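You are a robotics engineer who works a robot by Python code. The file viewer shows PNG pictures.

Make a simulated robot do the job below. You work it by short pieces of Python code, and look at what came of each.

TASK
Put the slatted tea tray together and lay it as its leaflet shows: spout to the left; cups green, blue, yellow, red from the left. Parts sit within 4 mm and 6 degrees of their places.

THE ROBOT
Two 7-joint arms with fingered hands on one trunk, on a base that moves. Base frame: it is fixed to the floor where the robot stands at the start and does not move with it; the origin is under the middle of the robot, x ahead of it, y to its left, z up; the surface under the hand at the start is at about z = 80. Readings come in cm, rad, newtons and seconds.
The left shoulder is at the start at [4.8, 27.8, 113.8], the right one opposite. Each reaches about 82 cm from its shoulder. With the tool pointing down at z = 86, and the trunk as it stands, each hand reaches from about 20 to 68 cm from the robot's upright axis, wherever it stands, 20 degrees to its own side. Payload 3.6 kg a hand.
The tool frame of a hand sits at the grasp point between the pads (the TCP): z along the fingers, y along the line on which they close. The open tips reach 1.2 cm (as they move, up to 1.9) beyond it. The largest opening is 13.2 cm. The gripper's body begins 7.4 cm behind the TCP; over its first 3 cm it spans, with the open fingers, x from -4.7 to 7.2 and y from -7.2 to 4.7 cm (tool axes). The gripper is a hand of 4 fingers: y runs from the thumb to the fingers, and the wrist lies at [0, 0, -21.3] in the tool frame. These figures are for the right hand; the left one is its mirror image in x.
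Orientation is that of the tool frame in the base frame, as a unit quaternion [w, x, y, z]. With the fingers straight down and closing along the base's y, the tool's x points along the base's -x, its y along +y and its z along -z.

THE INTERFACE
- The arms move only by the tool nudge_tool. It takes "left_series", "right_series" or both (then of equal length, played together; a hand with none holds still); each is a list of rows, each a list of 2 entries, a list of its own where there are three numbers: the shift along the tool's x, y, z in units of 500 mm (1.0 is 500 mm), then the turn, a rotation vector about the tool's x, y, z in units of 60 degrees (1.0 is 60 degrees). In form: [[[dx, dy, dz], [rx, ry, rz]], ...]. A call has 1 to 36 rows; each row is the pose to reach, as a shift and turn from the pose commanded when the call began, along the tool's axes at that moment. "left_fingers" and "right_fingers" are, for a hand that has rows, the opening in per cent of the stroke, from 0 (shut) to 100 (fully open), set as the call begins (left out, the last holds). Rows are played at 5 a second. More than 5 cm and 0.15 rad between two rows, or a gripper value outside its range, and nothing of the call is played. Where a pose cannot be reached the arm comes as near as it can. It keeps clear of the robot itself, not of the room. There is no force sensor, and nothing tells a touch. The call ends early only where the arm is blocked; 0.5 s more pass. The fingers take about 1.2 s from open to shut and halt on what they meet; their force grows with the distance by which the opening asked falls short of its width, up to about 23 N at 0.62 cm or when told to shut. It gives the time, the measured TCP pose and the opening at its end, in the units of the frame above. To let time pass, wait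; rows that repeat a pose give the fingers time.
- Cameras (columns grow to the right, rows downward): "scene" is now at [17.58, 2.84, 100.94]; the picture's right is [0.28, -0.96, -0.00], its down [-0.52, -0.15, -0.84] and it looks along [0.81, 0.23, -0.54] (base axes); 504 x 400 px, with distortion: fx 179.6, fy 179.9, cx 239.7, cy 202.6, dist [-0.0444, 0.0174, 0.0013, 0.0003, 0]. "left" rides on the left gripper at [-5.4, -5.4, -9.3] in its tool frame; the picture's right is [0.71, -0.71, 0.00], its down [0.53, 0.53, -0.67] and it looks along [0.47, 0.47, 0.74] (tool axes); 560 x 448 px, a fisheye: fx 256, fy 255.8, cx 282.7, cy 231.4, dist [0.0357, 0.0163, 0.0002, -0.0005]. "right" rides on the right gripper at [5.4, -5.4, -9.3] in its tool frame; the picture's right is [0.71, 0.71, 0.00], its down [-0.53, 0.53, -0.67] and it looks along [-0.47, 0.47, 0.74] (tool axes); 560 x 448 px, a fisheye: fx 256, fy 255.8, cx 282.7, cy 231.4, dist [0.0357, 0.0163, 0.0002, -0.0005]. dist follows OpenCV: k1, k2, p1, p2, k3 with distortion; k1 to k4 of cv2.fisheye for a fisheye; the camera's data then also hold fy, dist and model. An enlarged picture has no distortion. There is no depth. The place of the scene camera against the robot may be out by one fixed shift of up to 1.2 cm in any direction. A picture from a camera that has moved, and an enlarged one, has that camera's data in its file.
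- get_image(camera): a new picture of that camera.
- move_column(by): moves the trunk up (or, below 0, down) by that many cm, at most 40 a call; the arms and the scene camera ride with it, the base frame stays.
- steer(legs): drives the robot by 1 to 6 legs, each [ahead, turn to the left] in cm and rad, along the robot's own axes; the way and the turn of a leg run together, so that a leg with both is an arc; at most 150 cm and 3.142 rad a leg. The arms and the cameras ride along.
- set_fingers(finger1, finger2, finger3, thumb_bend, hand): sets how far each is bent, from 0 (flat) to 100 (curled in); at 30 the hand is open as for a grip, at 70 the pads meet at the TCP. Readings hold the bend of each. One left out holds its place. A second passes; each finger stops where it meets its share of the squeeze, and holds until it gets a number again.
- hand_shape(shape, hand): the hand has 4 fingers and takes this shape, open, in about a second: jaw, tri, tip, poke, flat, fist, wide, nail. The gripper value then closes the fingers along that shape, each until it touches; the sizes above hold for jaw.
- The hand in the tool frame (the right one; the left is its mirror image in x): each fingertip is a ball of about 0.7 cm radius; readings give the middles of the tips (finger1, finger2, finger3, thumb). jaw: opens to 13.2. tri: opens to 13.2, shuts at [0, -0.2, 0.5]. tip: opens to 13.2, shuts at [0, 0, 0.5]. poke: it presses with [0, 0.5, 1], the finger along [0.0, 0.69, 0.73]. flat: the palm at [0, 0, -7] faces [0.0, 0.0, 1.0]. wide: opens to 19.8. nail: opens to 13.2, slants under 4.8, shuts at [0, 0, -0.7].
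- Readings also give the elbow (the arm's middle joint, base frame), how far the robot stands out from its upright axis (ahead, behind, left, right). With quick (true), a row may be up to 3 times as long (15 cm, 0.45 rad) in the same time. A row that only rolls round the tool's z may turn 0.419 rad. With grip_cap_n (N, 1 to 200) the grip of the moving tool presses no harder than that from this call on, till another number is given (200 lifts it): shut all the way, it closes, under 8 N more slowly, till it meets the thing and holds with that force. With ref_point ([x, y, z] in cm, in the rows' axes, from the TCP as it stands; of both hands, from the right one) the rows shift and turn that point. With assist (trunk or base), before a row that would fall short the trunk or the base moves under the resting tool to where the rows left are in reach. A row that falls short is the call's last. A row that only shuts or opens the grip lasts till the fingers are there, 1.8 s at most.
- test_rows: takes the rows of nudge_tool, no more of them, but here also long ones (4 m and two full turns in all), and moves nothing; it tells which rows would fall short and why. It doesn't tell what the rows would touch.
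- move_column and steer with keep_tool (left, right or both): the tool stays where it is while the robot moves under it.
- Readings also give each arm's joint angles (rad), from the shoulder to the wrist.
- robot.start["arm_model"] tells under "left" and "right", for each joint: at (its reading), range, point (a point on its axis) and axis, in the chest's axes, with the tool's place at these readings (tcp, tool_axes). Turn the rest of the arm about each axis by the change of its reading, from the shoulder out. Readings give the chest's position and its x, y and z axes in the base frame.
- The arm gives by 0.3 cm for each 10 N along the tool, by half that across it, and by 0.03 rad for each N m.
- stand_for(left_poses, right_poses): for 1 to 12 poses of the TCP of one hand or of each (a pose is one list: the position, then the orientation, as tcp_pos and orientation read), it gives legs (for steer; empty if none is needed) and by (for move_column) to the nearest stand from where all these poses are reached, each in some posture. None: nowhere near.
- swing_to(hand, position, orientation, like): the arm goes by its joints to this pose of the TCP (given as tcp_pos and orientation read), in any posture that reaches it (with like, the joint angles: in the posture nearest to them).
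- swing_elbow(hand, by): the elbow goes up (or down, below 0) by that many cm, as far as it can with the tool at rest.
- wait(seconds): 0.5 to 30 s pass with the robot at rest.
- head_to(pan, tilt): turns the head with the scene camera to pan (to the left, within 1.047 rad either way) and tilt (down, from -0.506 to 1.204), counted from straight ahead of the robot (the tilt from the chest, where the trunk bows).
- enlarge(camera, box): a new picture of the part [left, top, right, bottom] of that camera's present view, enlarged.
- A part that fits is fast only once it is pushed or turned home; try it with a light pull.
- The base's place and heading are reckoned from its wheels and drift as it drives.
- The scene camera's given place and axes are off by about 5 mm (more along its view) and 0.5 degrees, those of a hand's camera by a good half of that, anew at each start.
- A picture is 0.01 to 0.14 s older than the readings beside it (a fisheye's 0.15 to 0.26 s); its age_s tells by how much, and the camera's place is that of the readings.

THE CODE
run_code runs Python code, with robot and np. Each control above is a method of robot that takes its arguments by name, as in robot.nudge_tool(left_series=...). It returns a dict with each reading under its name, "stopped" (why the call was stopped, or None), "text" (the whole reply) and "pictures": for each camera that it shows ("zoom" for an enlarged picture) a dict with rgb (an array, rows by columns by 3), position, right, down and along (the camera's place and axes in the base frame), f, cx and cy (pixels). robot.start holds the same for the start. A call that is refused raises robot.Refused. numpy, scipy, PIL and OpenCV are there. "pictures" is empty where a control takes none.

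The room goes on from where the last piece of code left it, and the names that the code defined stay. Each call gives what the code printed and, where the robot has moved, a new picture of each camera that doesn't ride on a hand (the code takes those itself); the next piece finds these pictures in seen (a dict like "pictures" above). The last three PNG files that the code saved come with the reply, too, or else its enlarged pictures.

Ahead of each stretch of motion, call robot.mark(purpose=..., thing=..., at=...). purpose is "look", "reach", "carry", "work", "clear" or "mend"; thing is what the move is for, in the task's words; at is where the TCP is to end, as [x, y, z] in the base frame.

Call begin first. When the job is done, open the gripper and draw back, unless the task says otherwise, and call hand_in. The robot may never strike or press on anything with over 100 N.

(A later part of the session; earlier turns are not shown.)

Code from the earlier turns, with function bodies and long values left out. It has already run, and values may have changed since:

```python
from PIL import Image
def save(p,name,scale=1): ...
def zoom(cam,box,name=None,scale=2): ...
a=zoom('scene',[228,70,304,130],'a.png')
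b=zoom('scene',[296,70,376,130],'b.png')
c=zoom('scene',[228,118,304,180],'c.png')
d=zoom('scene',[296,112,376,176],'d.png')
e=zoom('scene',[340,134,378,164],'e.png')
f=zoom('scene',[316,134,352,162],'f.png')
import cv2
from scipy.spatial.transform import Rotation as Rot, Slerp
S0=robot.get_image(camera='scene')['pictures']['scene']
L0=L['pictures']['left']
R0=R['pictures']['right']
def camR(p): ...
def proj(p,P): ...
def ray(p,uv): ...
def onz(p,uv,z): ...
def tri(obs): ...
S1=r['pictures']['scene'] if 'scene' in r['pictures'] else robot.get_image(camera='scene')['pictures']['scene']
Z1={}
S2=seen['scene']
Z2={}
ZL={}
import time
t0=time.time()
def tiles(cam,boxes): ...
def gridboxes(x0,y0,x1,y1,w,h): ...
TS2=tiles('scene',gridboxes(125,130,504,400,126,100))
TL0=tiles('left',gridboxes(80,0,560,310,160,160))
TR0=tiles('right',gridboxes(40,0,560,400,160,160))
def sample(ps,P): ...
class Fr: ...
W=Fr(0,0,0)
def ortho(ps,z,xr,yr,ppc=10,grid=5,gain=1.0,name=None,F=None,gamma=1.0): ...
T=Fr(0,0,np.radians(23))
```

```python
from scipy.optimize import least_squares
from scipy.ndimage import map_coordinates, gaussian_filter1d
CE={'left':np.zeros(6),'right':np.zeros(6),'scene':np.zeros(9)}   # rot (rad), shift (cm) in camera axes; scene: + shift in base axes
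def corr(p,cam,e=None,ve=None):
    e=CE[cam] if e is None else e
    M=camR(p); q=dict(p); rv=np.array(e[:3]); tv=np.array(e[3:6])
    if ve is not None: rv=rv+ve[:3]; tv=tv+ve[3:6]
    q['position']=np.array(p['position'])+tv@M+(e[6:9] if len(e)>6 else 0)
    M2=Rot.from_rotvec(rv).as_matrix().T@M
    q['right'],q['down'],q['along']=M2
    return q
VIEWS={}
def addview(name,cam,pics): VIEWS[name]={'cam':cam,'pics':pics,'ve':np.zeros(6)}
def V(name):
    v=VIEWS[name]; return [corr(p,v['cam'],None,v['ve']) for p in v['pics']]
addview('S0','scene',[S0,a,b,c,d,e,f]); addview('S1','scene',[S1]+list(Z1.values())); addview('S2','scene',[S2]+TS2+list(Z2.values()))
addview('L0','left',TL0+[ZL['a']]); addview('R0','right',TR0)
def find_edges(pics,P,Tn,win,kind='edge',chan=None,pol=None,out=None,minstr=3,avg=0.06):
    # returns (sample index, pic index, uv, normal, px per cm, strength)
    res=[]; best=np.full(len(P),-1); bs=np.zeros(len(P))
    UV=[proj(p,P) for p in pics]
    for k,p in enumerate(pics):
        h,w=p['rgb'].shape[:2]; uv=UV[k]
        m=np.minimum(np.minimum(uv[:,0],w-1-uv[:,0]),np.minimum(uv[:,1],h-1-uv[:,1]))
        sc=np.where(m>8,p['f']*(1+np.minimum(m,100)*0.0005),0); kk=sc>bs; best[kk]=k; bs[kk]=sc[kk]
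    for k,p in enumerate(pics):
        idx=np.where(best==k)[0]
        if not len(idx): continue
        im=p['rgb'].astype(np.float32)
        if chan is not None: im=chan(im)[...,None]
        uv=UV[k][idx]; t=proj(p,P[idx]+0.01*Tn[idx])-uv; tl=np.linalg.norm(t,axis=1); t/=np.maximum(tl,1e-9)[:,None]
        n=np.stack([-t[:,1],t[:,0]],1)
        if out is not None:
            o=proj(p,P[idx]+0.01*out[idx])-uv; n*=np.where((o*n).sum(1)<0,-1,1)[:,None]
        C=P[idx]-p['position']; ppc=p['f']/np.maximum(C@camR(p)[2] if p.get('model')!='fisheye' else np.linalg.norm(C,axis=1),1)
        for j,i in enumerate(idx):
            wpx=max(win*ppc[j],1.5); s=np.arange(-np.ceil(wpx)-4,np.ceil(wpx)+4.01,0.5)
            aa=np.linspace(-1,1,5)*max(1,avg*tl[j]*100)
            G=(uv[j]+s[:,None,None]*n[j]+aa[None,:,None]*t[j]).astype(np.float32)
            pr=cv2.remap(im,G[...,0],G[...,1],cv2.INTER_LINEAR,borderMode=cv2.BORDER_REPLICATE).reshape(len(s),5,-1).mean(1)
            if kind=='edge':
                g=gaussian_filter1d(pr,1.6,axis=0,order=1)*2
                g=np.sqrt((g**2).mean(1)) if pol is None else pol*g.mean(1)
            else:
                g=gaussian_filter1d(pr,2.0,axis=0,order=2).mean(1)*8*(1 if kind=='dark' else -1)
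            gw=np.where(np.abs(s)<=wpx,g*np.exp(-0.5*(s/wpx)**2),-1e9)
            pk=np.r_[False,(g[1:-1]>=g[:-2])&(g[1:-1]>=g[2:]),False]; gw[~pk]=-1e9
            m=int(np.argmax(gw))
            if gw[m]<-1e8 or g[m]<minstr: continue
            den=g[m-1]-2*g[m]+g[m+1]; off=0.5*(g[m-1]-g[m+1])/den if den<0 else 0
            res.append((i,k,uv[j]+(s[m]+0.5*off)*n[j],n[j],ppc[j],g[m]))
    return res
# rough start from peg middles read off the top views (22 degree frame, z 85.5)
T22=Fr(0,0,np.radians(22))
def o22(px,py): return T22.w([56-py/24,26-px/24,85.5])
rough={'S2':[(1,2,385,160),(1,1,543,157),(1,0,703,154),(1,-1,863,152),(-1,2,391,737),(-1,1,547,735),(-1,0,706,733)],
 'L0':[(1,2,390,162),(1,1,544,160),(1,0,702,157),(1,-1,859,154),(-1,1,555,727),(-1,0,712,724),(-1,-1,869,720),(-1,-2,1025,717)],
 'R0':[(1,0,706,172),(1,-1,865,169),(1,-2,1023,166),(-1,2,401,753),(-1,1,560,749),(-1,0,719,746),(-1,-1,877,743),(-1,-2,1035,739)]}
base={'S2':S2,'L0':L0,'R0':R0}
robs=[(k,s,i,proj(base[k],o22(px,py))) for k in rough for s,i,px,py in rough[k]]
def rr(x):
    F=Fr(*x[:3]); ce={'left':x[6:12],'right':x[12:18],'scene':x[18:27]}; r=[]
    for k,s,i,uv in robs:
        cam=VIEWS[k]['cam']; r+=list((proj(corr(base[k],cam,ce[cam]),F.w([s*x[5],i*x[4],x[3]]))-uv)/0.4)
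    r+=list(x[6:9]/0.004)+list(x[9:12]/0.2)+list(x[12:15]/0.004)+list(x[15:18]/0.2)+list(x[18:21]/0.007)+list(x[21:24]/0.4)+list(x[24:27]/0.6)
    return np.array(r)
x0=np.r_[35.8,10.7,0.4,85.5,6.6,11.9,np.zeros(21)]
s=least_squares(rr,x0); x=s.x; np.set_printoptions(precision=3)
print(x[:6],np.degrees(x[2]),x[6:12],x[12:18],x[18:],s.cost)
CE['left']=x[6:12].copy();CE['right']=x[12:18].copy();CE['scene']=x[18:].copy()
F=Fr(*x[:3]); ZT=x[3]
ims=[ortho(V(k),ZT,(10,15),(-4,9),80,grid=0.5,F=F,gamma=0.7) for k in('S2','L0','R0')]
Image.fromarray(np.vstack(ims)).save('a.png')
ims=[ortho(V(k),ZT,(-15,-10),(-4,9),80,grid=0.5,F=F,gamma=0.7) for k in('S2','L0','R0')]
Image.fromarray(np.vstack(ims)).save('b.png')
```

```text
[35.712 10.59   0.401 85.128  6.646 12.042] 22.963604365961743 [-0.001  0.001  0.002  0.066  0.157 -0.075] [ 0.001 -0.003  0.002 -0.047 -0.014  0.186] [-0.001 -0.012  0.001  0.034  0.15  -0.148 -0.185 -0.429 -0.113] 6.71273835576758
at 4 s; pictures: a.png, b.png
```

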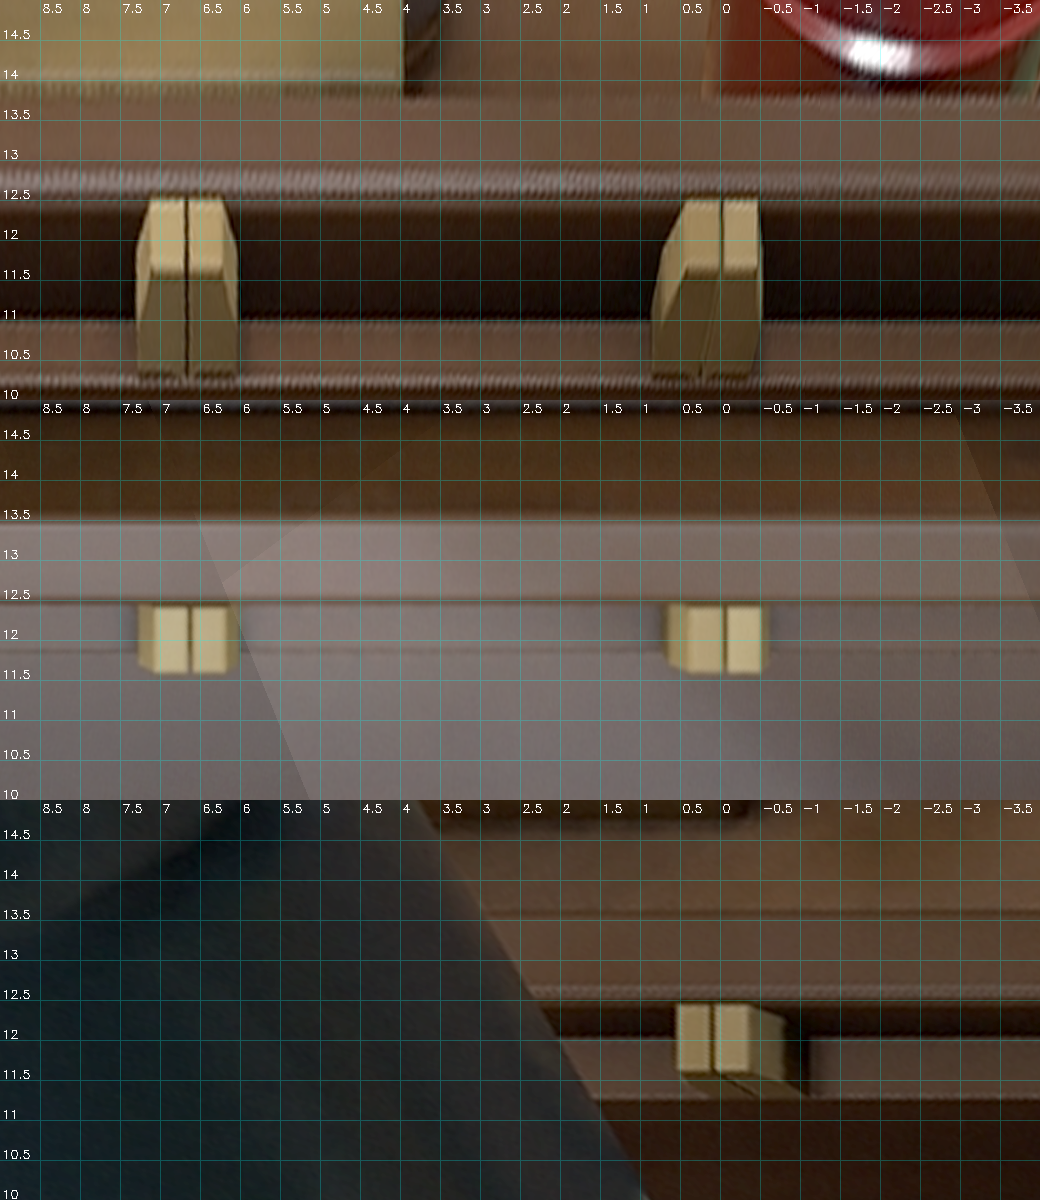

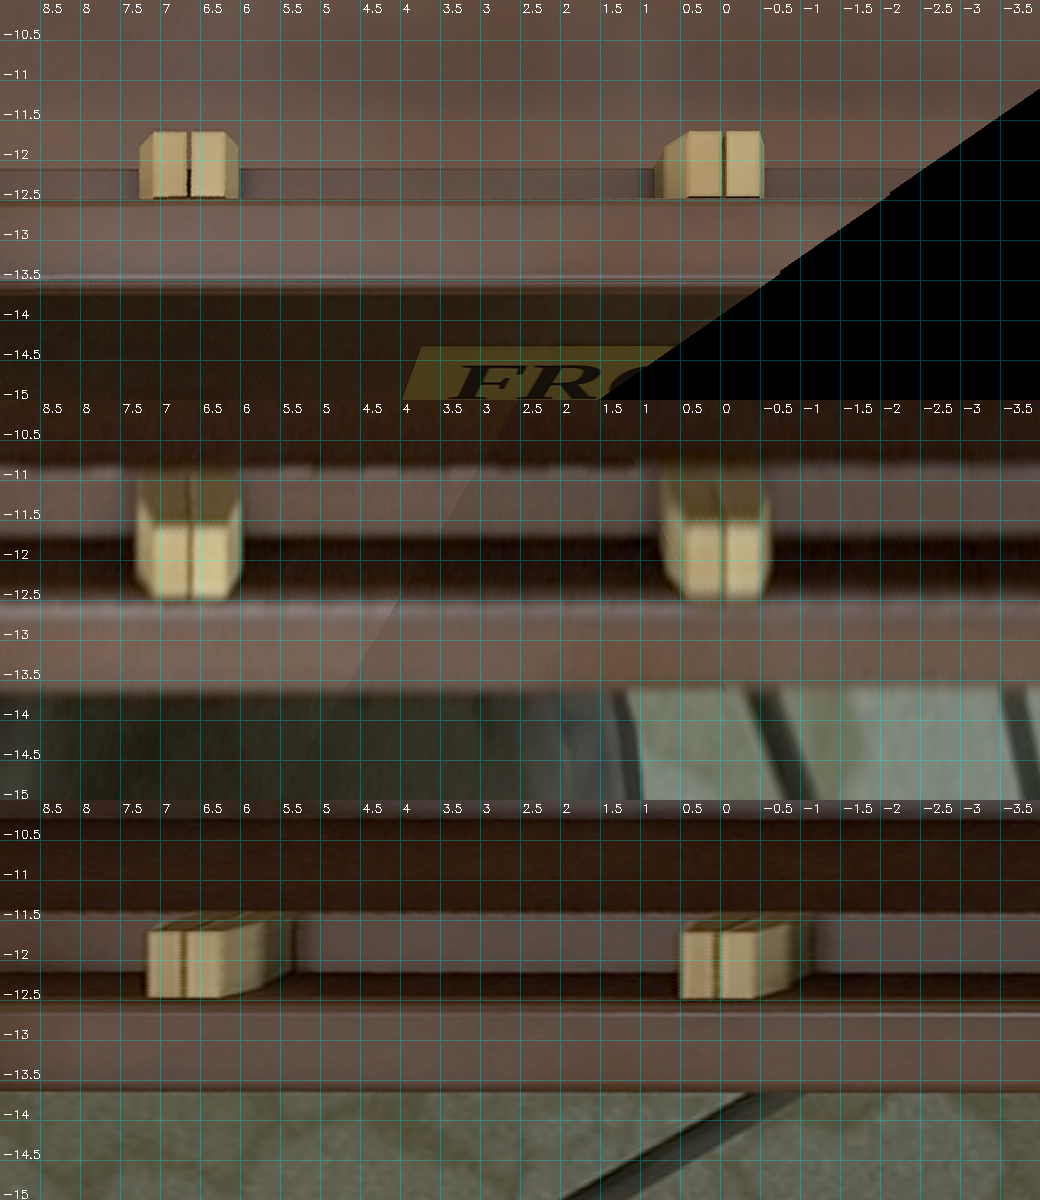

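```python
G={'fx':F.o[0],'fy':F.o[1],'fa':F.a,'zt':ZT,'pitch':6.64,'uo':12.47,'ui':11.62}
CURVES={}; OBS={}
def seg(A,B,n,m=0.0):
    s=np.linspace(m,1-m,n)[:,None]; A=np.array(A,float);B=np.array(B,float)
    return A+(B-A)*s, np.tile((B-A)/np.linalg.norm(B-A),(n,1))
def cat(L): return np.vstack([l[0] for l in L]),np.vstack([l[1] for l in L])
def inF(Fm,PT): return Fm.w(PT[0]),PT[1]@Fm.R.T
def FF(G): return Fr(G['fx'],G['fy'],G['fa'])
def c_groove(G): return inF(FF(G),cat([seg([s*G['ui'],i*G['pitch'],G['zt']],[s*G['uo'],i*G['pitch'],G['zt']],3,0.25) for s in(1,-1) for i in range(-2,3)]))
def c_peg(key):
    def fn(G): return inF(FF(G),cat([seg([s*G[key],i*G['pitch']-0.24,G['zt']],[s*G[key],i*G['pitch']+0.24,G['zt']],2) for s in(1,-1) for i in range(-2,3)]))
    return fn
CURVES['groove']=c_groove; CURVES['pegi']=c_peg('ui'); CURVES['pego']=c_peg('uo')
lum=lambda im: im[...,0]*0.4+im[...,1]*0.6
def measure(view,curve,win,kind='edge',chan=None,pol=None,out=None,mask=None,minstr=3,sig=0.012,avg=0.06):
    pics=V(view); P,Tn=CURVES[curve](G)
    ids=np.arange(len(P)) if mask is None else np.where(mask(P) if callable(mask) else mask)[0]
    o=None if out is None else (out(P,Tn) if callable(out) else out)[ids]
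    res=find_edges(pics,P[ids],Tn[ids],win,kind,chan,pol,o,minstr,avg)
    if not res: OBS.pop((view,curve),None); return 0
    I=[];Mn=[];Sg=[];Dd=[]
    for i,k,uv,n,ppc,st in res:
        p=pics[k]; M=camR(p); dd=ray(p,np.array([uv,uv+np.array([n[1],-n[0]]),uv+n]))@M.T
        m=np.cross(dd[0],dd[1]); m/=np.linalg.norm(m)
        if m@dd[2]<0: m=-m
        I.append(ids[i]);Mn.append(m);Sg.append(np.hypot(sig,0.35/ppc));Dd.append(dd[0])
    OBS[(view,curve)]={'i':np.array(I),'m':np.array(Mn),'s':np.array(Sg),'d':np.array(Dd)}
    return len(I)
def pegmask(view):
    P,_=c_groove(G); Fm=FF(G); m=[]
    for s in(1,-1):
        for i in range(-2,3):
            Q=Fm.w([[s*12.05,i*G['pitch']+dv,G['zt']] for dv in(-0.25,0.25)])[None]
            c=sample(V(view),Q)[0].astype(float); m.append(bool(((c[:,1]>c[:,2]*1.17)&(c[:,1]>c[:,0]*0.76)&(c[:,0]>c[:,1])&(c[:,0]>70)).all()))
    return np.array(m)
def measure_pegs(view,win=0.2,m=None):
    m=pegmask(view) if m is None else m; Fm=FF(G); sg=np.repeat([1,-1],10)[:,None]*Fm.R[:,0]
    n=measure(view,'groove',win,'dark',lum,mask=np.repeat(m,3))
    n+=measure(view,'pegi',win,'edge',lum,1,sg,mask=np.repeat(m,2))
    n+=measure(view,'pego',win,'edge',lum,-1,sg,mask=np.repeat(m,2))
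    return m.astype(int),n
def resid(key,G_,ce,ve,cache):
    view,curve=key; v=VIEWS[view]; o=OBS[key]
    if curve not in cache: cache[curve]=CURVES[curve](G_)[0]
    if view not in cache:
        q=corr(v['pics'][0],v['cam'],ce[v['cam']],ve.get(view,v['ve'])); cache[view]=(q['position'],np.array([q['right'],q['down'],q['along']]))
    c,M=cache[view]
    return (((cache[curve][o['i']]-c)@M.T)*o['m']).sum(1)
PRI={'left':np.r_[[0.004]*3,[0.22]*3],'right':np.r_[[0.004]*3,[0.22]*3],'scene':np.r_[[0.007]*3,0.35,0.35,0.5,[0.6]*3]}
VPRI=np.r_[[0.0007]*3,[0.03]*3]
def solve(names,keys=None,cams=(),views=(),prior={},verbose=True):
    keys=[k for k in (keys if keys is not None else OBS) if k in OBS]
    x0=np.r_[[G[n] for n in names],*[CE[c] for c in cams],*[VIEWS[v]['ve'] for v in views]]
    def unpack(x):
        G_=dict(G); G_.update(zip(names,x)); j=len(names); ce=dict(CE); ve={}
        for c in cams: ce[c]=x[j:j+len(CE[c])]; j+=len(CE[c])
        for v in views: ve[v]=x[j:j+6]; j+=6
        return G_,ce,ve
    def fun(x):
        G_,ce,ve=unpack(x); cache={}; r=[]
        for k in keys:
            z=resid(k,G_,ce,ve,cache)/OBS[k]['s']; r.append(np.sign(z)*np.sqrt(4*np.log1p(z*z/4)))
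        r+=[ce[c]/PRI[c] for c in cams]+[ve[v]/VIEWS[v].get('pri',VPRI) for v in views]
        r.append(np.array([(G_[n]-m)/s for n,(m,s) in prior.items()]))
        return np.concatenate(r)
    s=least_squares(fun,x0,x_scale='jac',max_nfev=60); G_,ce,ve=unpack(s.x)
    G.update(G_); CE.update({c:ce[c].copy() for c in cams})
    for v in views: VIEWS[v]['ve']=ve[v].copy()
    sd=np.sqrt(np.diag(np.linalg.pinv(s.jac.T@s.jac)))
    if verbose:
        print(' '.join('%s=%.3f(%.3f)'%(n,G[n],d) for n,d in zip(names,sd)))
        j=len(names)
        for c in cams: print(c,CE[c][:3]*1000,CE[c][3:],'sd',sd[j:j+3]*1000,sd[j+3:j+len(CE[c])]); j+=len(CE[c])
        cache={}; print(' '.join('%s/%s:%d,%.3f'%(k[0],k[1],len(OBS[k]['i']),np.median(np.abs(resid(k,G,CE,{},cache)))) for k in keys if verbose>1 or len(keys)<14))
def overlay(view,curves,k=0,scale=2,name=None,box=None,gamma=0.8,pic=None):
    p=pic or V(view)[k]; im=cv2.resize(p['rgb'],None,fx=scale,fy=scale,interpolation=cv2.INTER_CUBIC); im=(255*(im/255.)**gamma).astype(np.uint8)
    for c in curves:
        P=CURVES[c](G)[0] if isinstance(c,str) else c
        for u in (proj(p,P)+0.5)*scale-0.5:
            if abs(u).max()<5000: cv2.circle(im,(int(round(u[0]*8)),int(round(u[1]*8))),10,(0,255,0),-1,cv2.LINE_AA,3)
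        if isinstance(c,str) and (view,c) in OBS:
            D=OBS[(view,c)]['d']@camR(p)+p['position']
            for u in (proj(p,D)+0.5)*scale-0.5:
                if abs(u).max()<5000: cv2.circle(im,(int(round(u[0]*8)),int(round(u[1]*8))),8,(255,0,255),-1,cv2.LINE_AA,3)
    if box is not None: im=im[box[1]*scale:box[3]*scale,box[0]*scale:box[2]*scale]
    if name: Image.fromarray(im).save(name)
    return im
FN=['fx','fy','fa','zt','pitch','uo','ui']
for it in range(2):
    for v in('S2','L0','R0'): print(v,measure_pegs(v))
    solve(FN,cams=('left','right','scene'),views=('S2','L0','R0'))
F=FF(G)
ortho(V('S2'),82.6,(10,52),(0,54),22,grid=2,F=F,gamma=0.7,name='a.png')
ortho(V('L0'),82.6,(10,52),(0,54),22,grid=2,F=F,gamma=0.7,name='b.png');
```

```text
S2 (array([0, 1, 1, 1, 1, 0, 0, 1, 1, 1]), 49)
L0 (array([0, 1, 1, 1, 1, 1, 1, 1, 1, 1]), 57)
R0 (array([1, 1, 1, 0, 0, 1, 1, 1, 1, 1]), 56)
fx=35.669(0.175) fy=10.556(0.158) fa=0.401(0.003) zt=85.362(0.260) pitch=6.644(0.049) uo=12.371(0.091) ui=11.559(0.085)
left [-0.461  2.681  4.545] [ 0.11   0.189 -0.031] sd [1.224 1.999 2.096] [0.203 0.173 0.159]
right [ 1.911 -0.491  4.544] [-0.094  0.02   0.209] sd [1.32  1.838 2.031] [0.177 0.184 0.169]
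scene [ -1.942 -10.386   1.247] [ 0.039  0.079 -0.196 -0.1   -0.365 -0.05 ] sd [0.954 2.271 1.557] [0.31  0.307 0.391 0.385 0.367 0.354]
S2/groove:21,0.003 S2/pegi:14,0.006 S2/pego:14,0.007 L0/groove:21,0.001 L0/pegi:18,0.009 L0/pego:18,0.007 R0/groove:24,0.002 R0/pegi:16,0.003 R0/pego:16,0.002
S2 (array([0, 1, 1, 1, 1, 0, 0, 1, 1, 1]), 49)
L0 (array([0, 1, 1, 1, 1, 1, 1, 1, 1, 1]), 62)
R0 (array([1, 1, 1, 0, 0, 1, 1, 1, 1, 1]), 56)
fx=35.666(0.175) fy=10.559(0.158) fa=0.401(0.003) zt=85.355(0.259) pitch=6.646(0.049) uo=12.374(0.091) ui=11.562(0.085)
left [-0.602  2.658  4.521] [ 0.106  0.19  -0.032] sd [1.141 1.913 2.05 ] [0.203 0.172 0.158]
right [ 1.844 -0.465  4.568] [-0.096  0.016  0.208] sd [1.312 1.832 2.029] [0.177 0.183 0.168]
scene [ -1.887 -10.52    1.384] [ 0.037  0.08  -0.197 -0.106 -0.365 -0.051] sd [0.944 2.269 1.556] [0.31  0.307 0.391 0.385 0.367 0.353]
S2/groove:21,0.003 S2/pegi:14,0.007 S2/pego:14,0.006 L0/groove:27,0.001 L0/pegi:17,0.008 L0/pego:18,0.008 R0/groove:24,0.001 R0/pegi:16,0.002 R0/pego:16,0.002
at 4 s; pictures: a.png, b.png
```

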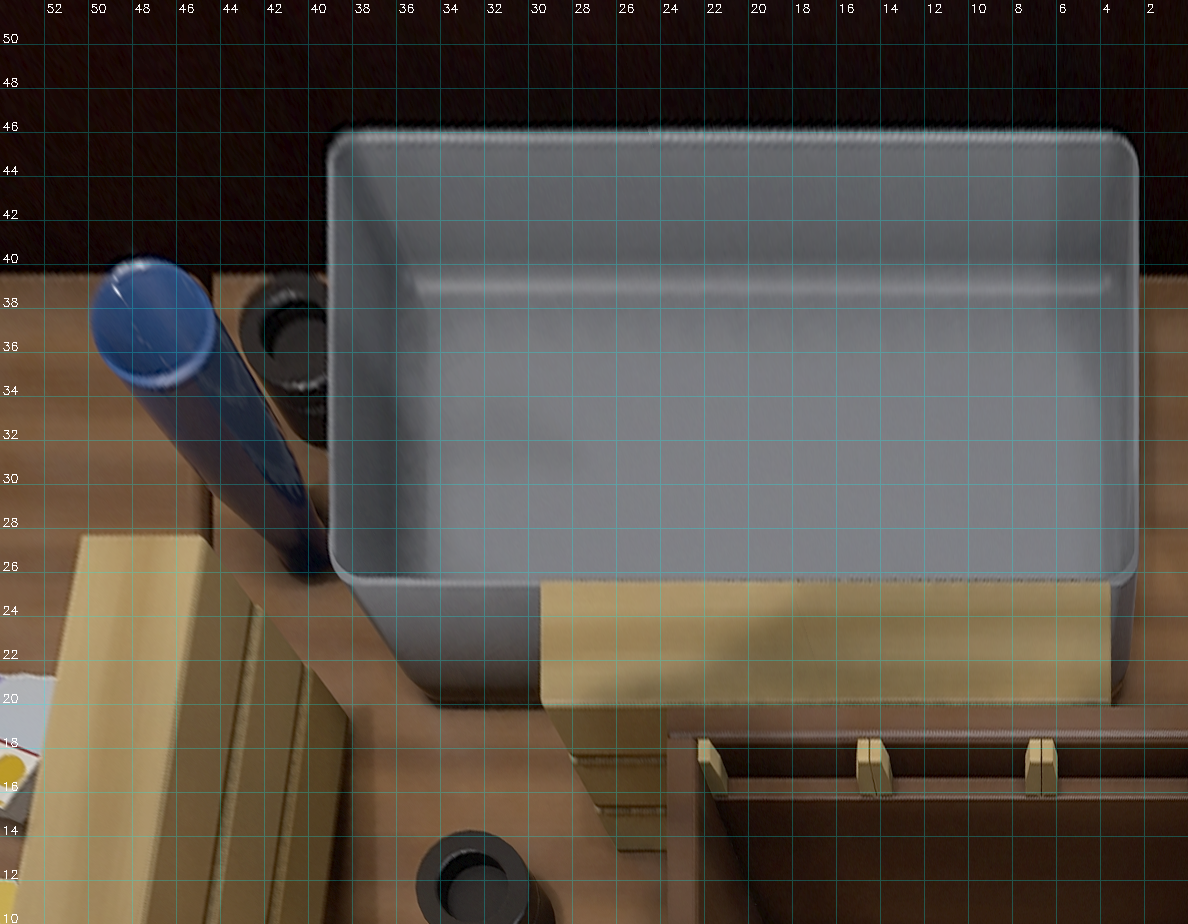

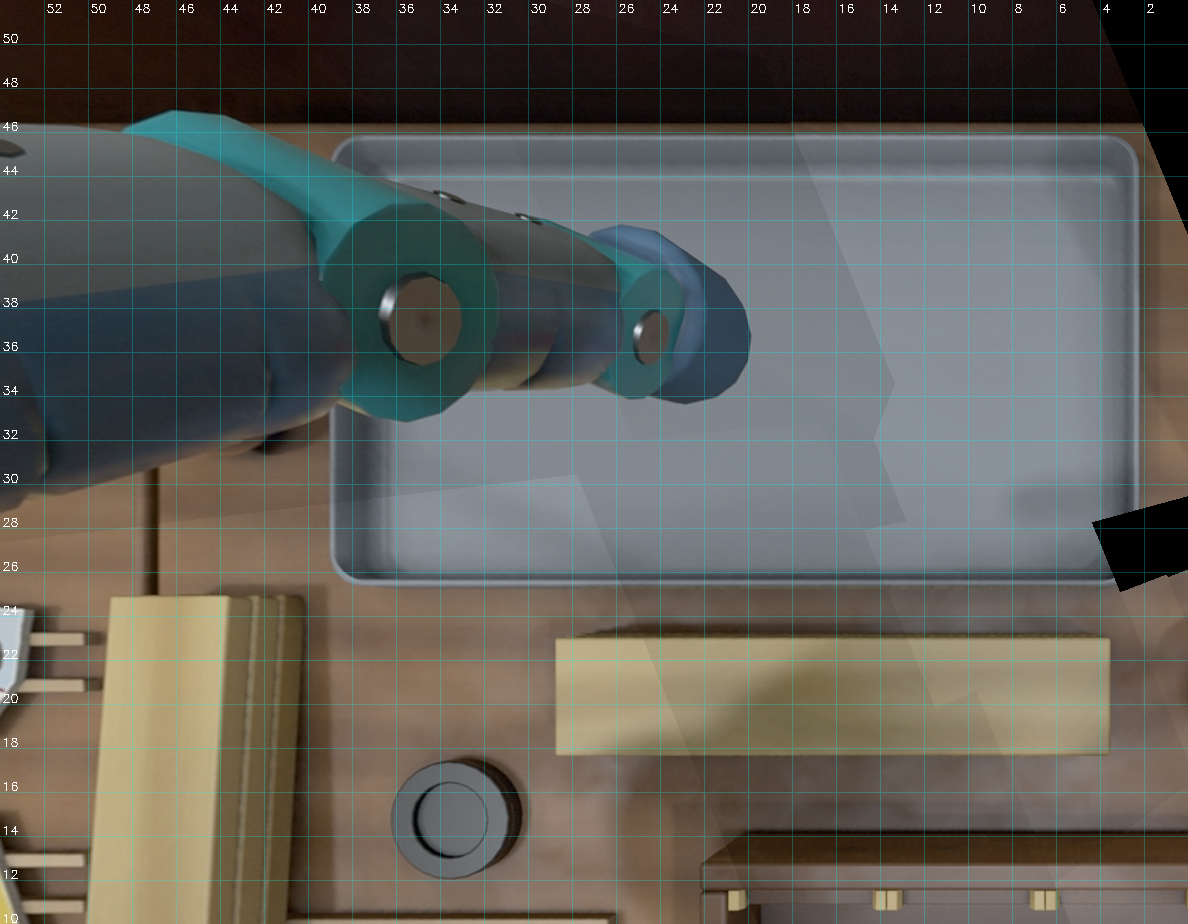

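```python
def poseof(G,n): return np.array([G[n+'x'],G[n+'y'],G[n+'z']]),Rot.from_euler('ZYX',[G[n+'a'],G.get(n+'p',0),G.get(n+'r',0)]).as_matrix()
def rectc(n,Lk,Wk,m=0.08,nl=24,nw=8,dz=0):
    # local x = length; order: +y side, -y side, +x end, -x end
    def fn(G):
        o,M=poseof(G,n); l=G[Lk]/2; w=G[Wk]/2
        P,Tn=cat([seg([-l,w,dz],[l,w,dz],nl,m*w/l),seg([l,-w,dz],[-l,-w,dz],nl,m*w/l),seg([l,w,dz],[l,-w,dz],nw,m),seg([-l,-w,dz],[-l,w,dz],nw,m)])
        return o+P@M.T,Tn@M.T
    return fn
def setpose(n,u,v,z,da,p=0,r=0):
    w=FF(G).w([u,v,z]); G.update({n+'x':w[0],n+'y':w[1],n+'z':z,n+'a':G['fa']+da,n+'p':p,n+'r':r})
def show(n):
    l=FF(G).l([G[n+'x'],G[n+'y'],G[n+'z']]); print(n,'base',np.array([G[n+'x'],G[n+'y'],G[n+'z']]),'frame u,v',l[:2],'deg',np.degrees([G.get(n+'a',G['fa'])-G['fa'],G.get(n+'p',0),G.get(n+'r',0)]))
G.update(panL=36.45,panW=20.2,slL=24.4,slW=5.15)
setpose('pan',35.65,20.6,82.6,np.pi/2); setpose('B3',20.4,15.95,83.6,np.pi/2)
CURVES['pan']=rectc('pan','panL','panW',0.2); CURVES['B3']=rectc('B3','slL','slW')
outw=lambda P,Tn: np.cross([0,0,1],Tn)
yel=lambda im: im[...,1]-0.6*im[...,2]
def inuv(u0,u1,v0,v1):
    def fn(P):
        q=FF(G).l(P); return (q[:,0]>u0)&(q[:,0]<u1)&(q[:,1]>v0)&(q[:,1]<v1)
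    return fn
print(measure('L0','pan',0.3,'bright',lum,mask=lambda P:~inuv(33,44,30,50)(P),sig=0.03),measure('S2','pan',0.2,'bright',lum,mask=lambda P:~inuv(20,27,3,30)(P),sig=0.03))
print(measure('L0','B3',0.3,'edge',yel,-1,outw,sig=0.03),measure('S2','B3',0.25,'edge',yel,-1,outw,mask=lambda P:~inuv(0,18.2,0,30)(P),sig=0.03))
print(measure('R0','B3',0.25,'edge',yel,-1,outw,mask=inuv(0,30,0,6),sig=0.03))
PN=['panx','pany','panz','pana','panL','panW']; BN=['B3x','B3y','B3z','B3a','slL','slW']
solve(FN+PN+BN,cams=('left','right','scene'),views=('S2','L0','R0'),verbose=2); show('pan'); show('B3')
F=FF(G)
ortho(V('S2'),84.3,(-18,28),(20,54),24,grid=2,F=F,gamma=0.7,name='a.png')
ortho(V('L0'),84.3,(-18,28),(20,54),24,grid=2,F=F,gamma=0.7,name='b.png')
def Rdown(yaw): return Rot.from_euler('z',yaw)*Rot.from_matrix([[-1,0,0],[0,1,0],[0,0,-1]])
def q_wxyz(Rm): q=Rm.as_quat(); return [float(q[3]),float(q[0]),float(q[1]),float(q[2])]
def R_of(q): return Rot.from_quat([q[1],q[2],q[3],q[0]])
def pose7(p,Rm): return [float(v) for v in p]+q_wxyz(Rm)
for nm,p in [('pan',[G['panx'],G['pany'],80.5]),('coaster',F.w([42,43,81])),('blue',F.w([32,43.5,83]))]:
    print(nm,np.array(p),robot.stand_for(left_poses=[pose7(p,Rdown(G['fa']))])['text'])
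```

```text
58 44
64 40
12
fx=35.695(0.174) fy=10.573(0.157) fa=0.401(0.003) zt=85.388(0.258) pitch=6.637(0.049) uo=12.354(0.091) ui=11.544(0.085) panx=60.446(0.207) pany=43.441(0.304) panz=82.610(0.276) pana=1.972(0.003) panL=36.599(0.272) panW=20.228(0.152) B3x=48.246(0.167) B3y=33.164(0.239) B3z=83.624(0.269) B3a=1.972(0.003) slL=24.479(0.181) slW=5.164(0.039)
left [-0.55   2.114  4.052] [ 0.129  0.193 -0.049] sd [1.065 1.837 1.985] [0.203 0.171 0.158]
right [ 0.963 -0.303  4.799] [-0.083  0.018  0.233] sd [1.091 1.829 2.009] [0.177 0.183 0.167]
scene [ -2.366 -10.749   1.222] [ 0.048  0.069 -0.184 -0.06  -0.355 -0.033] sd [0.835 2.25  1.521] [0.31  0.307 0.391 0.384 0.367 0.353]
S2/groove:21,0.002 S2/pegi:14,0.007 S2/pego:14,0.004 L0/groove:27,0.004 L0/pegi:17,0.008 L0/pego:18,0.008 R0/groove:24,0.003 R0/pegi:16,0.002 R0/pego:16,0.003 L0/pan:58,0.005 S2/pan:44,0.003 L0/B3:64,0.004 S2/B3:40,0.004 R0/B3:12,0.007
pan base [60.446 43.441 82.61 ] frame u,v [35.614 20.604] deg [90.005  0.     0.   ]
B3 base [48.246 33.164 83.624] frame u,v [20.371 15.903] deg [90.021  0.     0.   ]
pan [60.446 43.441 80.5  ] legs: [[0.0, -0.464], [16.77, 0.0], [0.0, 0.464]]
by: 0.0
coaster [57.587 66.553 81.   ] legs: [[0.0, 1.107], [16.77, 0.0], [0.0, -1.368]]
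by: 0.0
blue [48.184 63.111 83.   ] legs: [[0.0, 0.785], [10.61, 0.0], [0.0, -0.785]]
by: 0.0
at 4 s; pictures: scene, a.png, b.png
```

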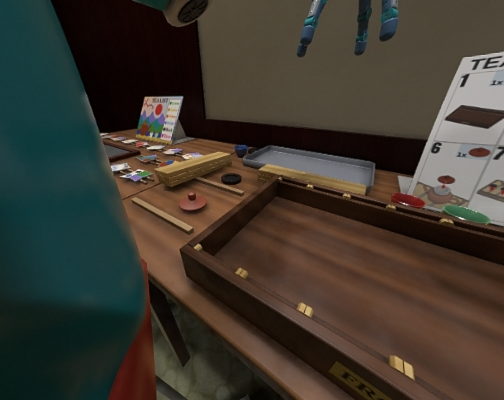

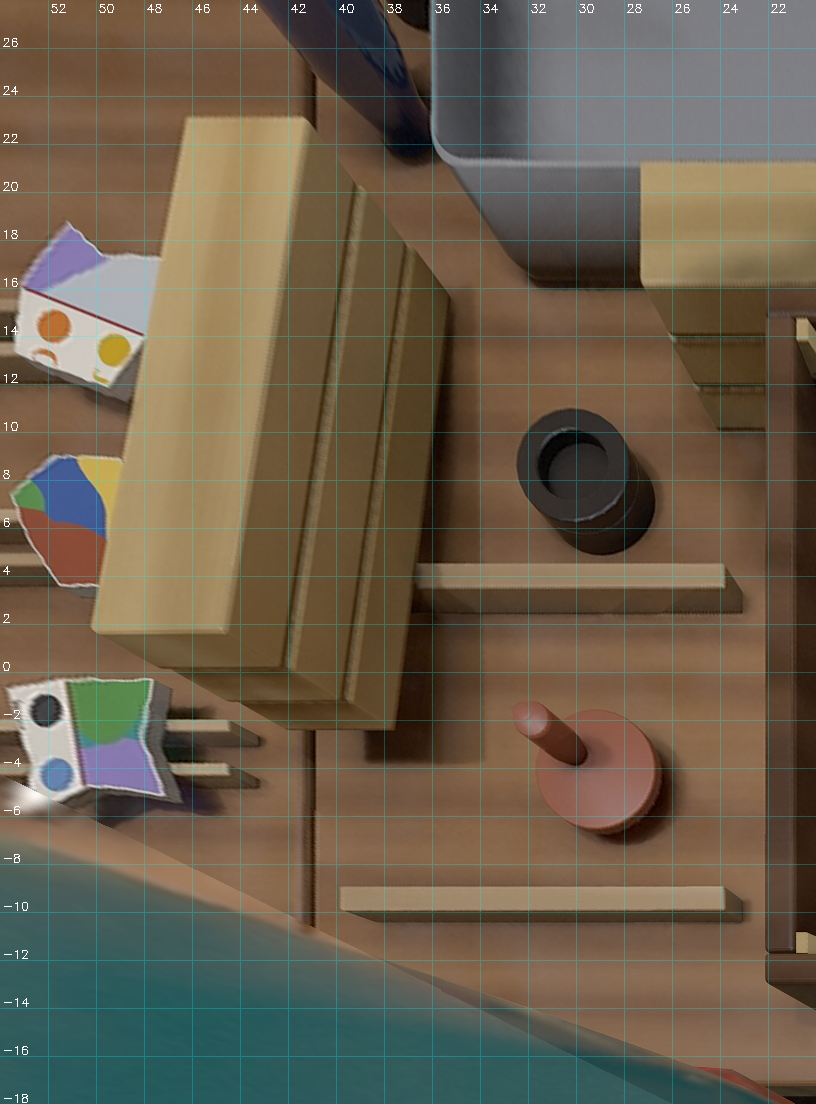

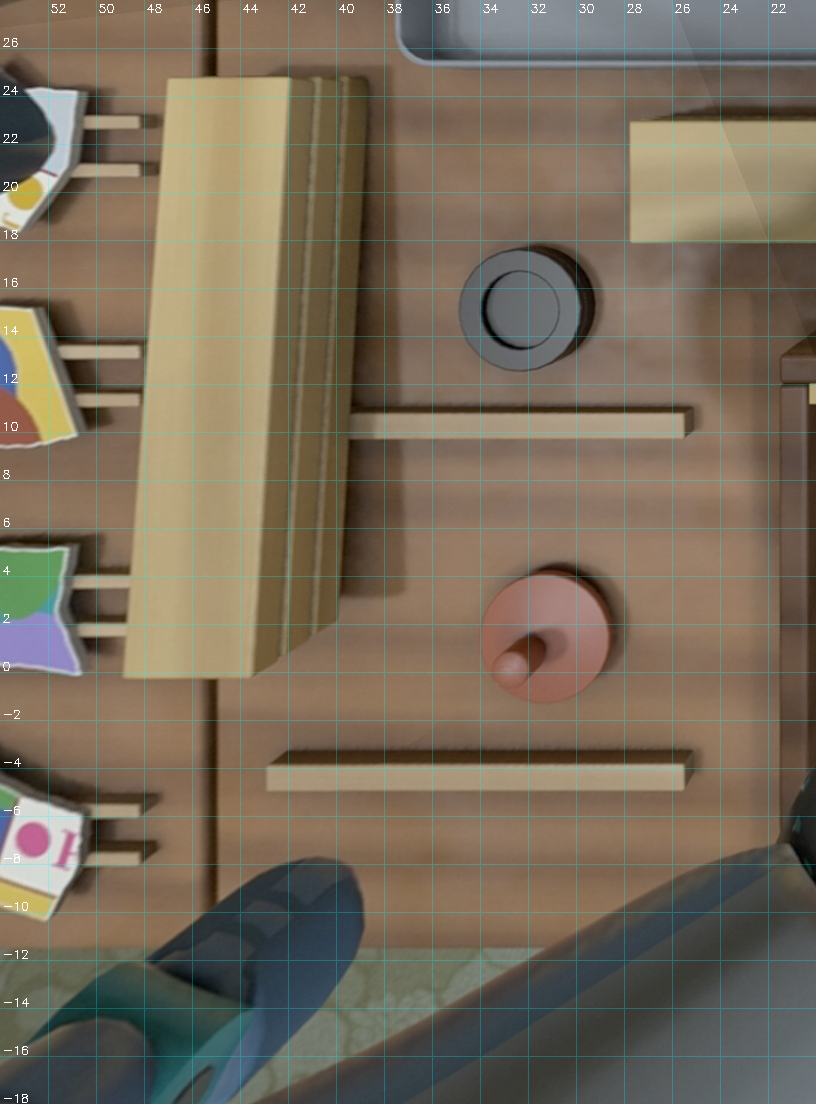

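```python
CMD={'left':(np.array([47.89,32.53,108.26]),Rdown(0)),'right':(np.array([48.0,-5.40,101.60]),Rdown(0))}
LAST={}
def rows_for(hand,poses):
    p0,R0_=CMD[hand]
    return [[[float(v) for v in R0_.inv().apply(p-p0)/50],[float(v) for v in (R0_.inv()*Rm).as_rotvec()/np.radians(60)]] for p,Rm in poses]
def test(hand,poses):
    r=robot.test_rows(**{hand+'_series':rows_for(hand,poses)}); return r['text']
fa=G['fa']
pp=np.array([G['panx'],G['pany'],80.0])
for k in range(4):
    Rg=Rdown(fa+(k-1)*np.pi/2)
    print(k-1,test('left',[(pp+[0,0,12],Rg),(pp,Rg)]))
for nm,p in [('coaster',F.w([42,43,81.3])),('blue',F.w([32,43.5,83])),('A',F.w([12.5,45.5,83])),('B',F.w([20.4,16,82])),('lid',F.w([1,32,82]))]:
    print(nm,test('left',[(p+[0,0,10],Rdown(fa)),(p,Rdown(fa))]))
for nm,p in [('pot',F.w([18,-38,83.5])),('red',F.w([20.6,-2,83])),('green',F.w([20,-9.5,83])),('str',F.w([20,-19,81.5])),('yel',F.w([3,-45,83]))]:
    print(nm,test('right',[(p+[0,0,10],Rdown(fa)),(p,Rdown(fa))]))
```

```text
-1 every row is in reach
left fingertips at the last pose, as now bent (base frame): [[63.2, 36.7, 79.7], [67.1, 46.3, 79.7], [57.5, 50.2, 79.7], [53.6, 40.6, 79.7]]
0 every row is in reach
left fingertips at the last pose, as now bent (base frame): [[67.1, 46.3, 79.7], [57.5, 50.2, 79.7], [53.6, 40.6, 79.7], [63.2, 36.7, 79.7]]
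1 every row is in reach
left fingertips at the last pose, as now bent (base frame): [[57.5, 50.2, 79.7], [53.6, 40.6, 79.7], [63.2, 36.7, 79.7], [67.1, 46.3, 79.7]]
2 left hand would fall short: row 1, 2 (row 1: joint 7 at its end (1 is at the shoulder); short by 7.7 cm and 0.908 rad; another posture of the arm reaches the last pose; with assist the robot looks for a place from which the rows are in reach)
left fingertips at the last pose, as now bent (base frame): [[53.6, 40.6, 79.7], [63.2, 36.7, 79.7], [67.1, 46.3, 79.7], [57.5, 50.2, 79.7]]
coaster left hand would fall short: row 1, 2 (row 1: the arm is stretched; short by 7.3 cm and 0.07 rad; no clear posture reaches the last pose from here; it does with the base 20.0 cm ahead and 0.0 to the left; with assist the robot looks for a place from which the rows are in reach)
left fingertips at the last pose, as now bent (base frame): [[64.2, 69.4, 81.0], [54.6, 73.3, 81.0], [50.8, 63.7, 81.0], [60.3, 59.8, 81.0]]
blue every row is in reach
left fingertips at the last pose, as now bent (base frame): [[54.8, 66.0, 82.7], [45.2, 69.8, 82.7], [41.4, 60.3, 82.7], [50.9, 56.4, 82.7]]
A every row is in reach
left fingertips at the last pose, as now bent (base frame): [[36.1, 60.2, 82.7], [26.5, 64.1, 82.7], [22.6, 54.5, 82.7], [32.2, 50.6, 82.7]]
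B every row is in reach
left fingertips at the last pose, as now bent (base frame): [[54.9, 36.1, 81.7], [45.3, 40.0, 81.7], [41.4, 30.4, 81.7], [51.0, 26.5, 81.7]]
lid every row is in reach
left fingertips at the last pose, as now bent (base frame): [[30.8, 43.3, 81.7], [21.2, 47.1, 81.7], [17.3, 37.6, 81.7], [26.9, 33.7, 81.7]]
pot right hand would fall short: row 1, 2 (row 1: the arm is stretched; short by 3.9 cm and 0.07 rad; the last pose is in reach with the trunk moved by -25.0 cm; with assist the robot looks for a place from which the rows are in reach)
right fingertips at the last pose, as now bent (base frame): [[60.4, -20.2, 83.3], [64.2, -10.7, 83.3], [73.7, -14.5, 83.3], [69.9, -24.1, 83.3]]
red right hand would fall short: row 1, 2 (row 1: the arm would meet the robot's body; short by 10.8 cm and 0.175 rad; no clear posture reaches the last pose from here; with assist the robot looks for a place from which the rows are in reach)
right fingertips at the last pose, as now bent (base frame): [[48.8, 14.0, 82.8], [52.6, 23.4, 82.8], [62.0, 19.6, 82.8], [58.2, 10.1, 82.8]]
green right hand would fall short: row 1, 2 (row 1: the arm would meet the robot's body; short by 6.4 cm and 0.14 rad; no clear posture reaches the last pose from here; it does with the base 10.0 cm ahead and 0.0 to the left and the trunk moved by -15.0; it does with the tool turned by [0.209, -0.489, 0.0] rad about the base axes; with assist the robot looks for a place from which the rows are in reach)
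right fingertips at the last pose, as now bent (base frame): [[51.1, 6.9, 82.8], [55.0, 16.3, 82.8], [64.4, 12.5, 82.8], [60.6, 3.0, 82.8]]
str right hand would fall short: row 1, 2 (row 1: the arm is stretched; short by 3.8 cm and 0.087 rad; no clear posture reaches the last pose from here; it does with the base 10.0 cm ahead and 0.0 to the left; it does with the tool turned by [0.209, -0.489, 0.0] rad about the base axes; with assist the robot looks for a place from which the rows are in reach)
right fingertips at the last pose, as now bent (base frame): [[54.8, -1.9, 81.3], [58.7, 7.6, 81.3], [68.1, 3.7, 81.3], [64.3, -5.8, 81.3]]
yel every row is in reach
right fingertips at the last pose, as now bent (base frame): [[49.3, -32.5, 82.8], [53.2, -23.0, 82.8], [62.6, -26.8, 82.8], [58.8, -36.4, 82.8]]
at 4 s; pictures: scene
```

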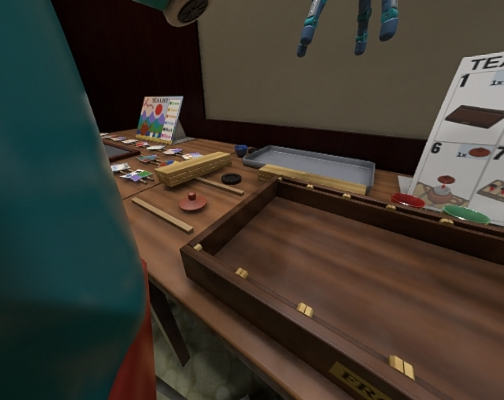

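```python
for v in (16.6,10,3.3,-3.3,-10,-16.6):
    p=F.w([0,v,85.3])
    for k in (0,-1,1):
        print(v,k,test('left',[(np.array([45,30,100.]),Rdown(fa+k*np.pi/2)),(p+[0,0,8],Rdown(fa+k*np.pi/2)),(p,Rdown(fa+k*np.pi/2))]).split('\n')[0])
_=zoom('left',[400,60,560,440],'a.png')
_=zoom('right',[380,0,560,160],'b.png')
```

```text
16.6 0 every row is in reach
16.6 -1 every row is in reach
16.6 1 every row is in reach
10 0 every row is in reach
10 -1 every row is in reach
10 1 every row is in reach
3.3 0 every row is in reach
3.3 -1 every row is in reach
3.3 1 every row is in reach
-3.3 0 every row is in reach
-3.3 -1 every row is in reach
-3.3 1 every row is in reach
-10 0 every row is in reach
-10 -1 every row is in reach
-10 1 every row is in reach
-16.6 0 left hand would fall short: row 2, 3 (row 2: the arm would meet the other arm; short by 5.0 cm and 0.0 rad; the last pose is in reach with the trunk moved by 10.0 cm; with assist the robot looks for a place from which the rows are in reach)
-16.6 -1 left hand would fall short: row 2, 3 (row 2: the arm would meet the other arm; short by 4.8 cm and 0.0 rad; the last pose is in reach with the trunk moved by 10.0 cm; with assist the robot looks for a place from which the rows are in reach)
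-16.6 1 left hand would fall short: row 2, 3 (row 2: the arm would meet the other arm; short by 4.9 cm and 0.0 rad; the last pose is in reach with the trunk moved by 10.0 cm; with assist the robot looks for a place from which the rows are in reach)
at 4 s; pictures: scene, a.png, b.png
```

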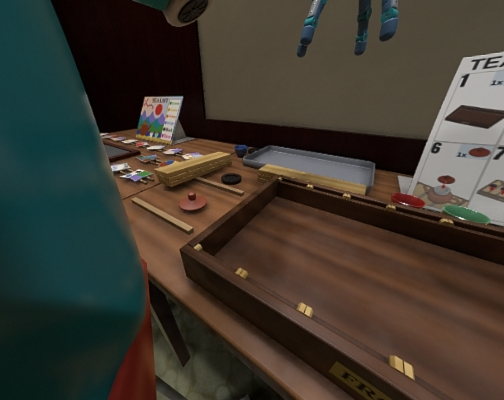

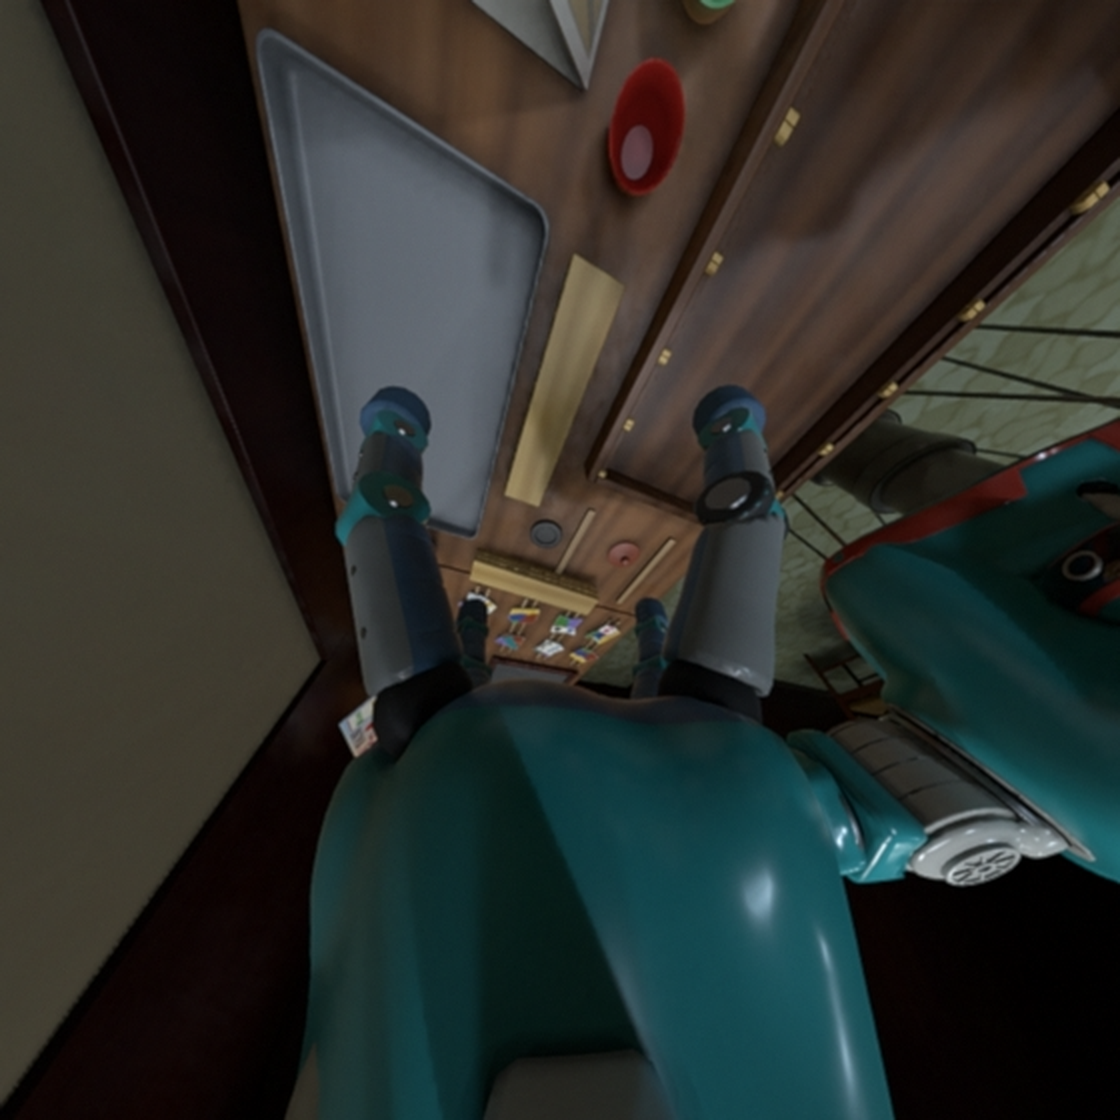

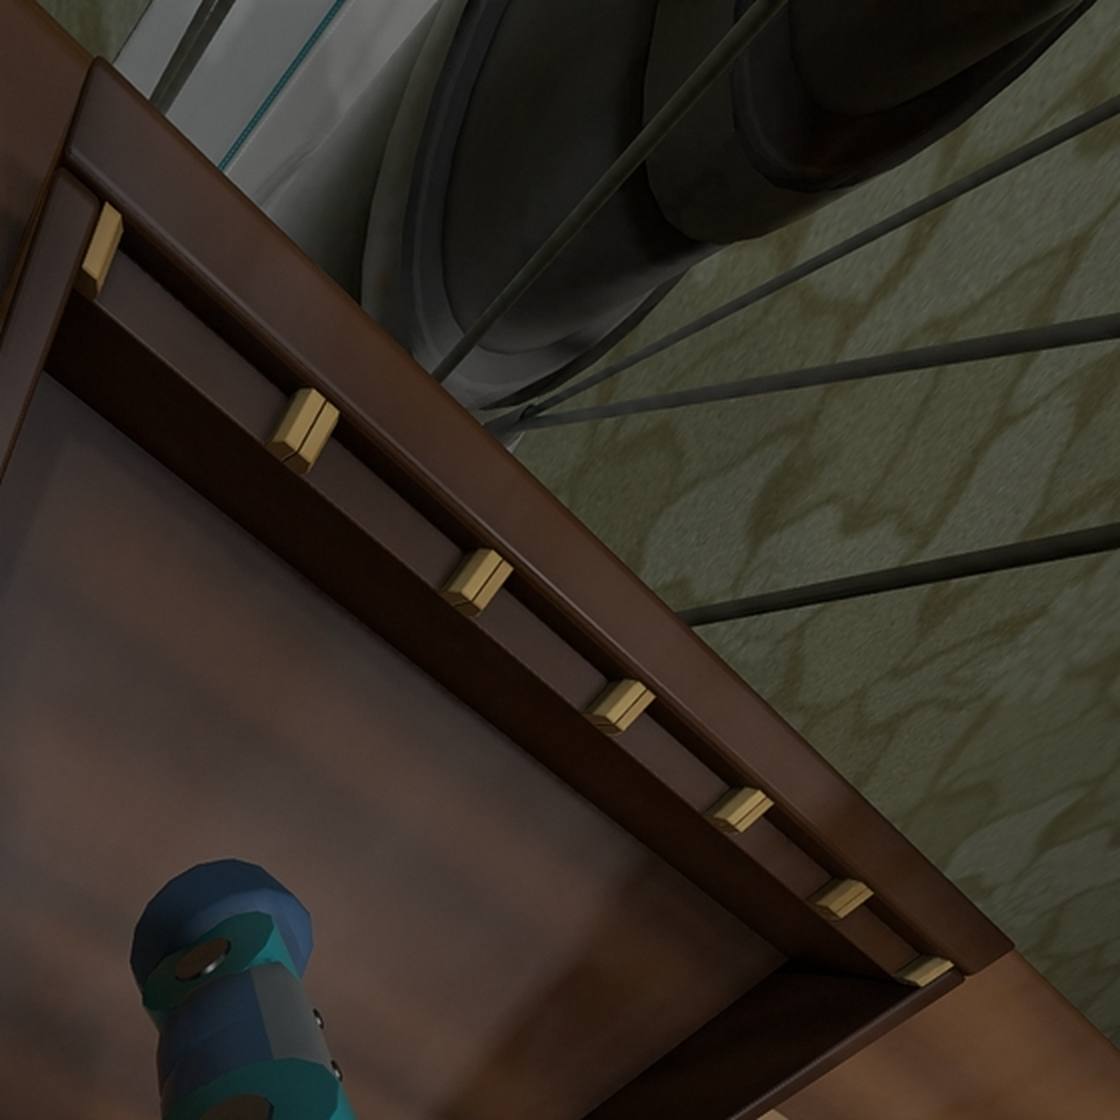

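```python
robot.mark(purpose="reach",thing="drip pan",at=[60.4,43.4,79.5])
r=robot.hand_shape(shape='wide',hand='left')
def rep(r,h='left'):
    global LAST
    LAST=r
    print('t',r['t'],'stopped',r['stopped'],h,r[h+'_tcp_pos'],r[h+'_orientation'],'w',r[h+'_grip_width'],'bend',r[h+'_bend'],'\n tips',r[h+'_fingertips'],'\n j',r[h+'_joint angles'],'chest',r['chest position'],'base',r['robot x, y, heading'])
rep(r)
p=robot.get_image(camera='left')['pictures']['left']; save(p,'a.png',2)
Zf=zoom('scene',[270,0,440,90],'b.png')
```

```text
t 4.5 stopped None left [47.9, 32.51, 108.25] [-0.001, -0.001, 1.0, 0.0] w 19.02 bend [0.0, 0.0, 0.0, 2.0] 
 tips [[-10.34, 0.05, -1.67], [-0.05, 10.35, -1.71], [10.37, -0.05, -1.76], [-0.02, -10.06, -1.42]] 
 j [1.381, 1.126, -0.759, 1.595, -1.482, 2.011, -0.775] chest [0.93, -0.04, 112.24] base [0.04, 0.31, 0.0]
at 5 s; pictures: scene, a.png, b.png
```

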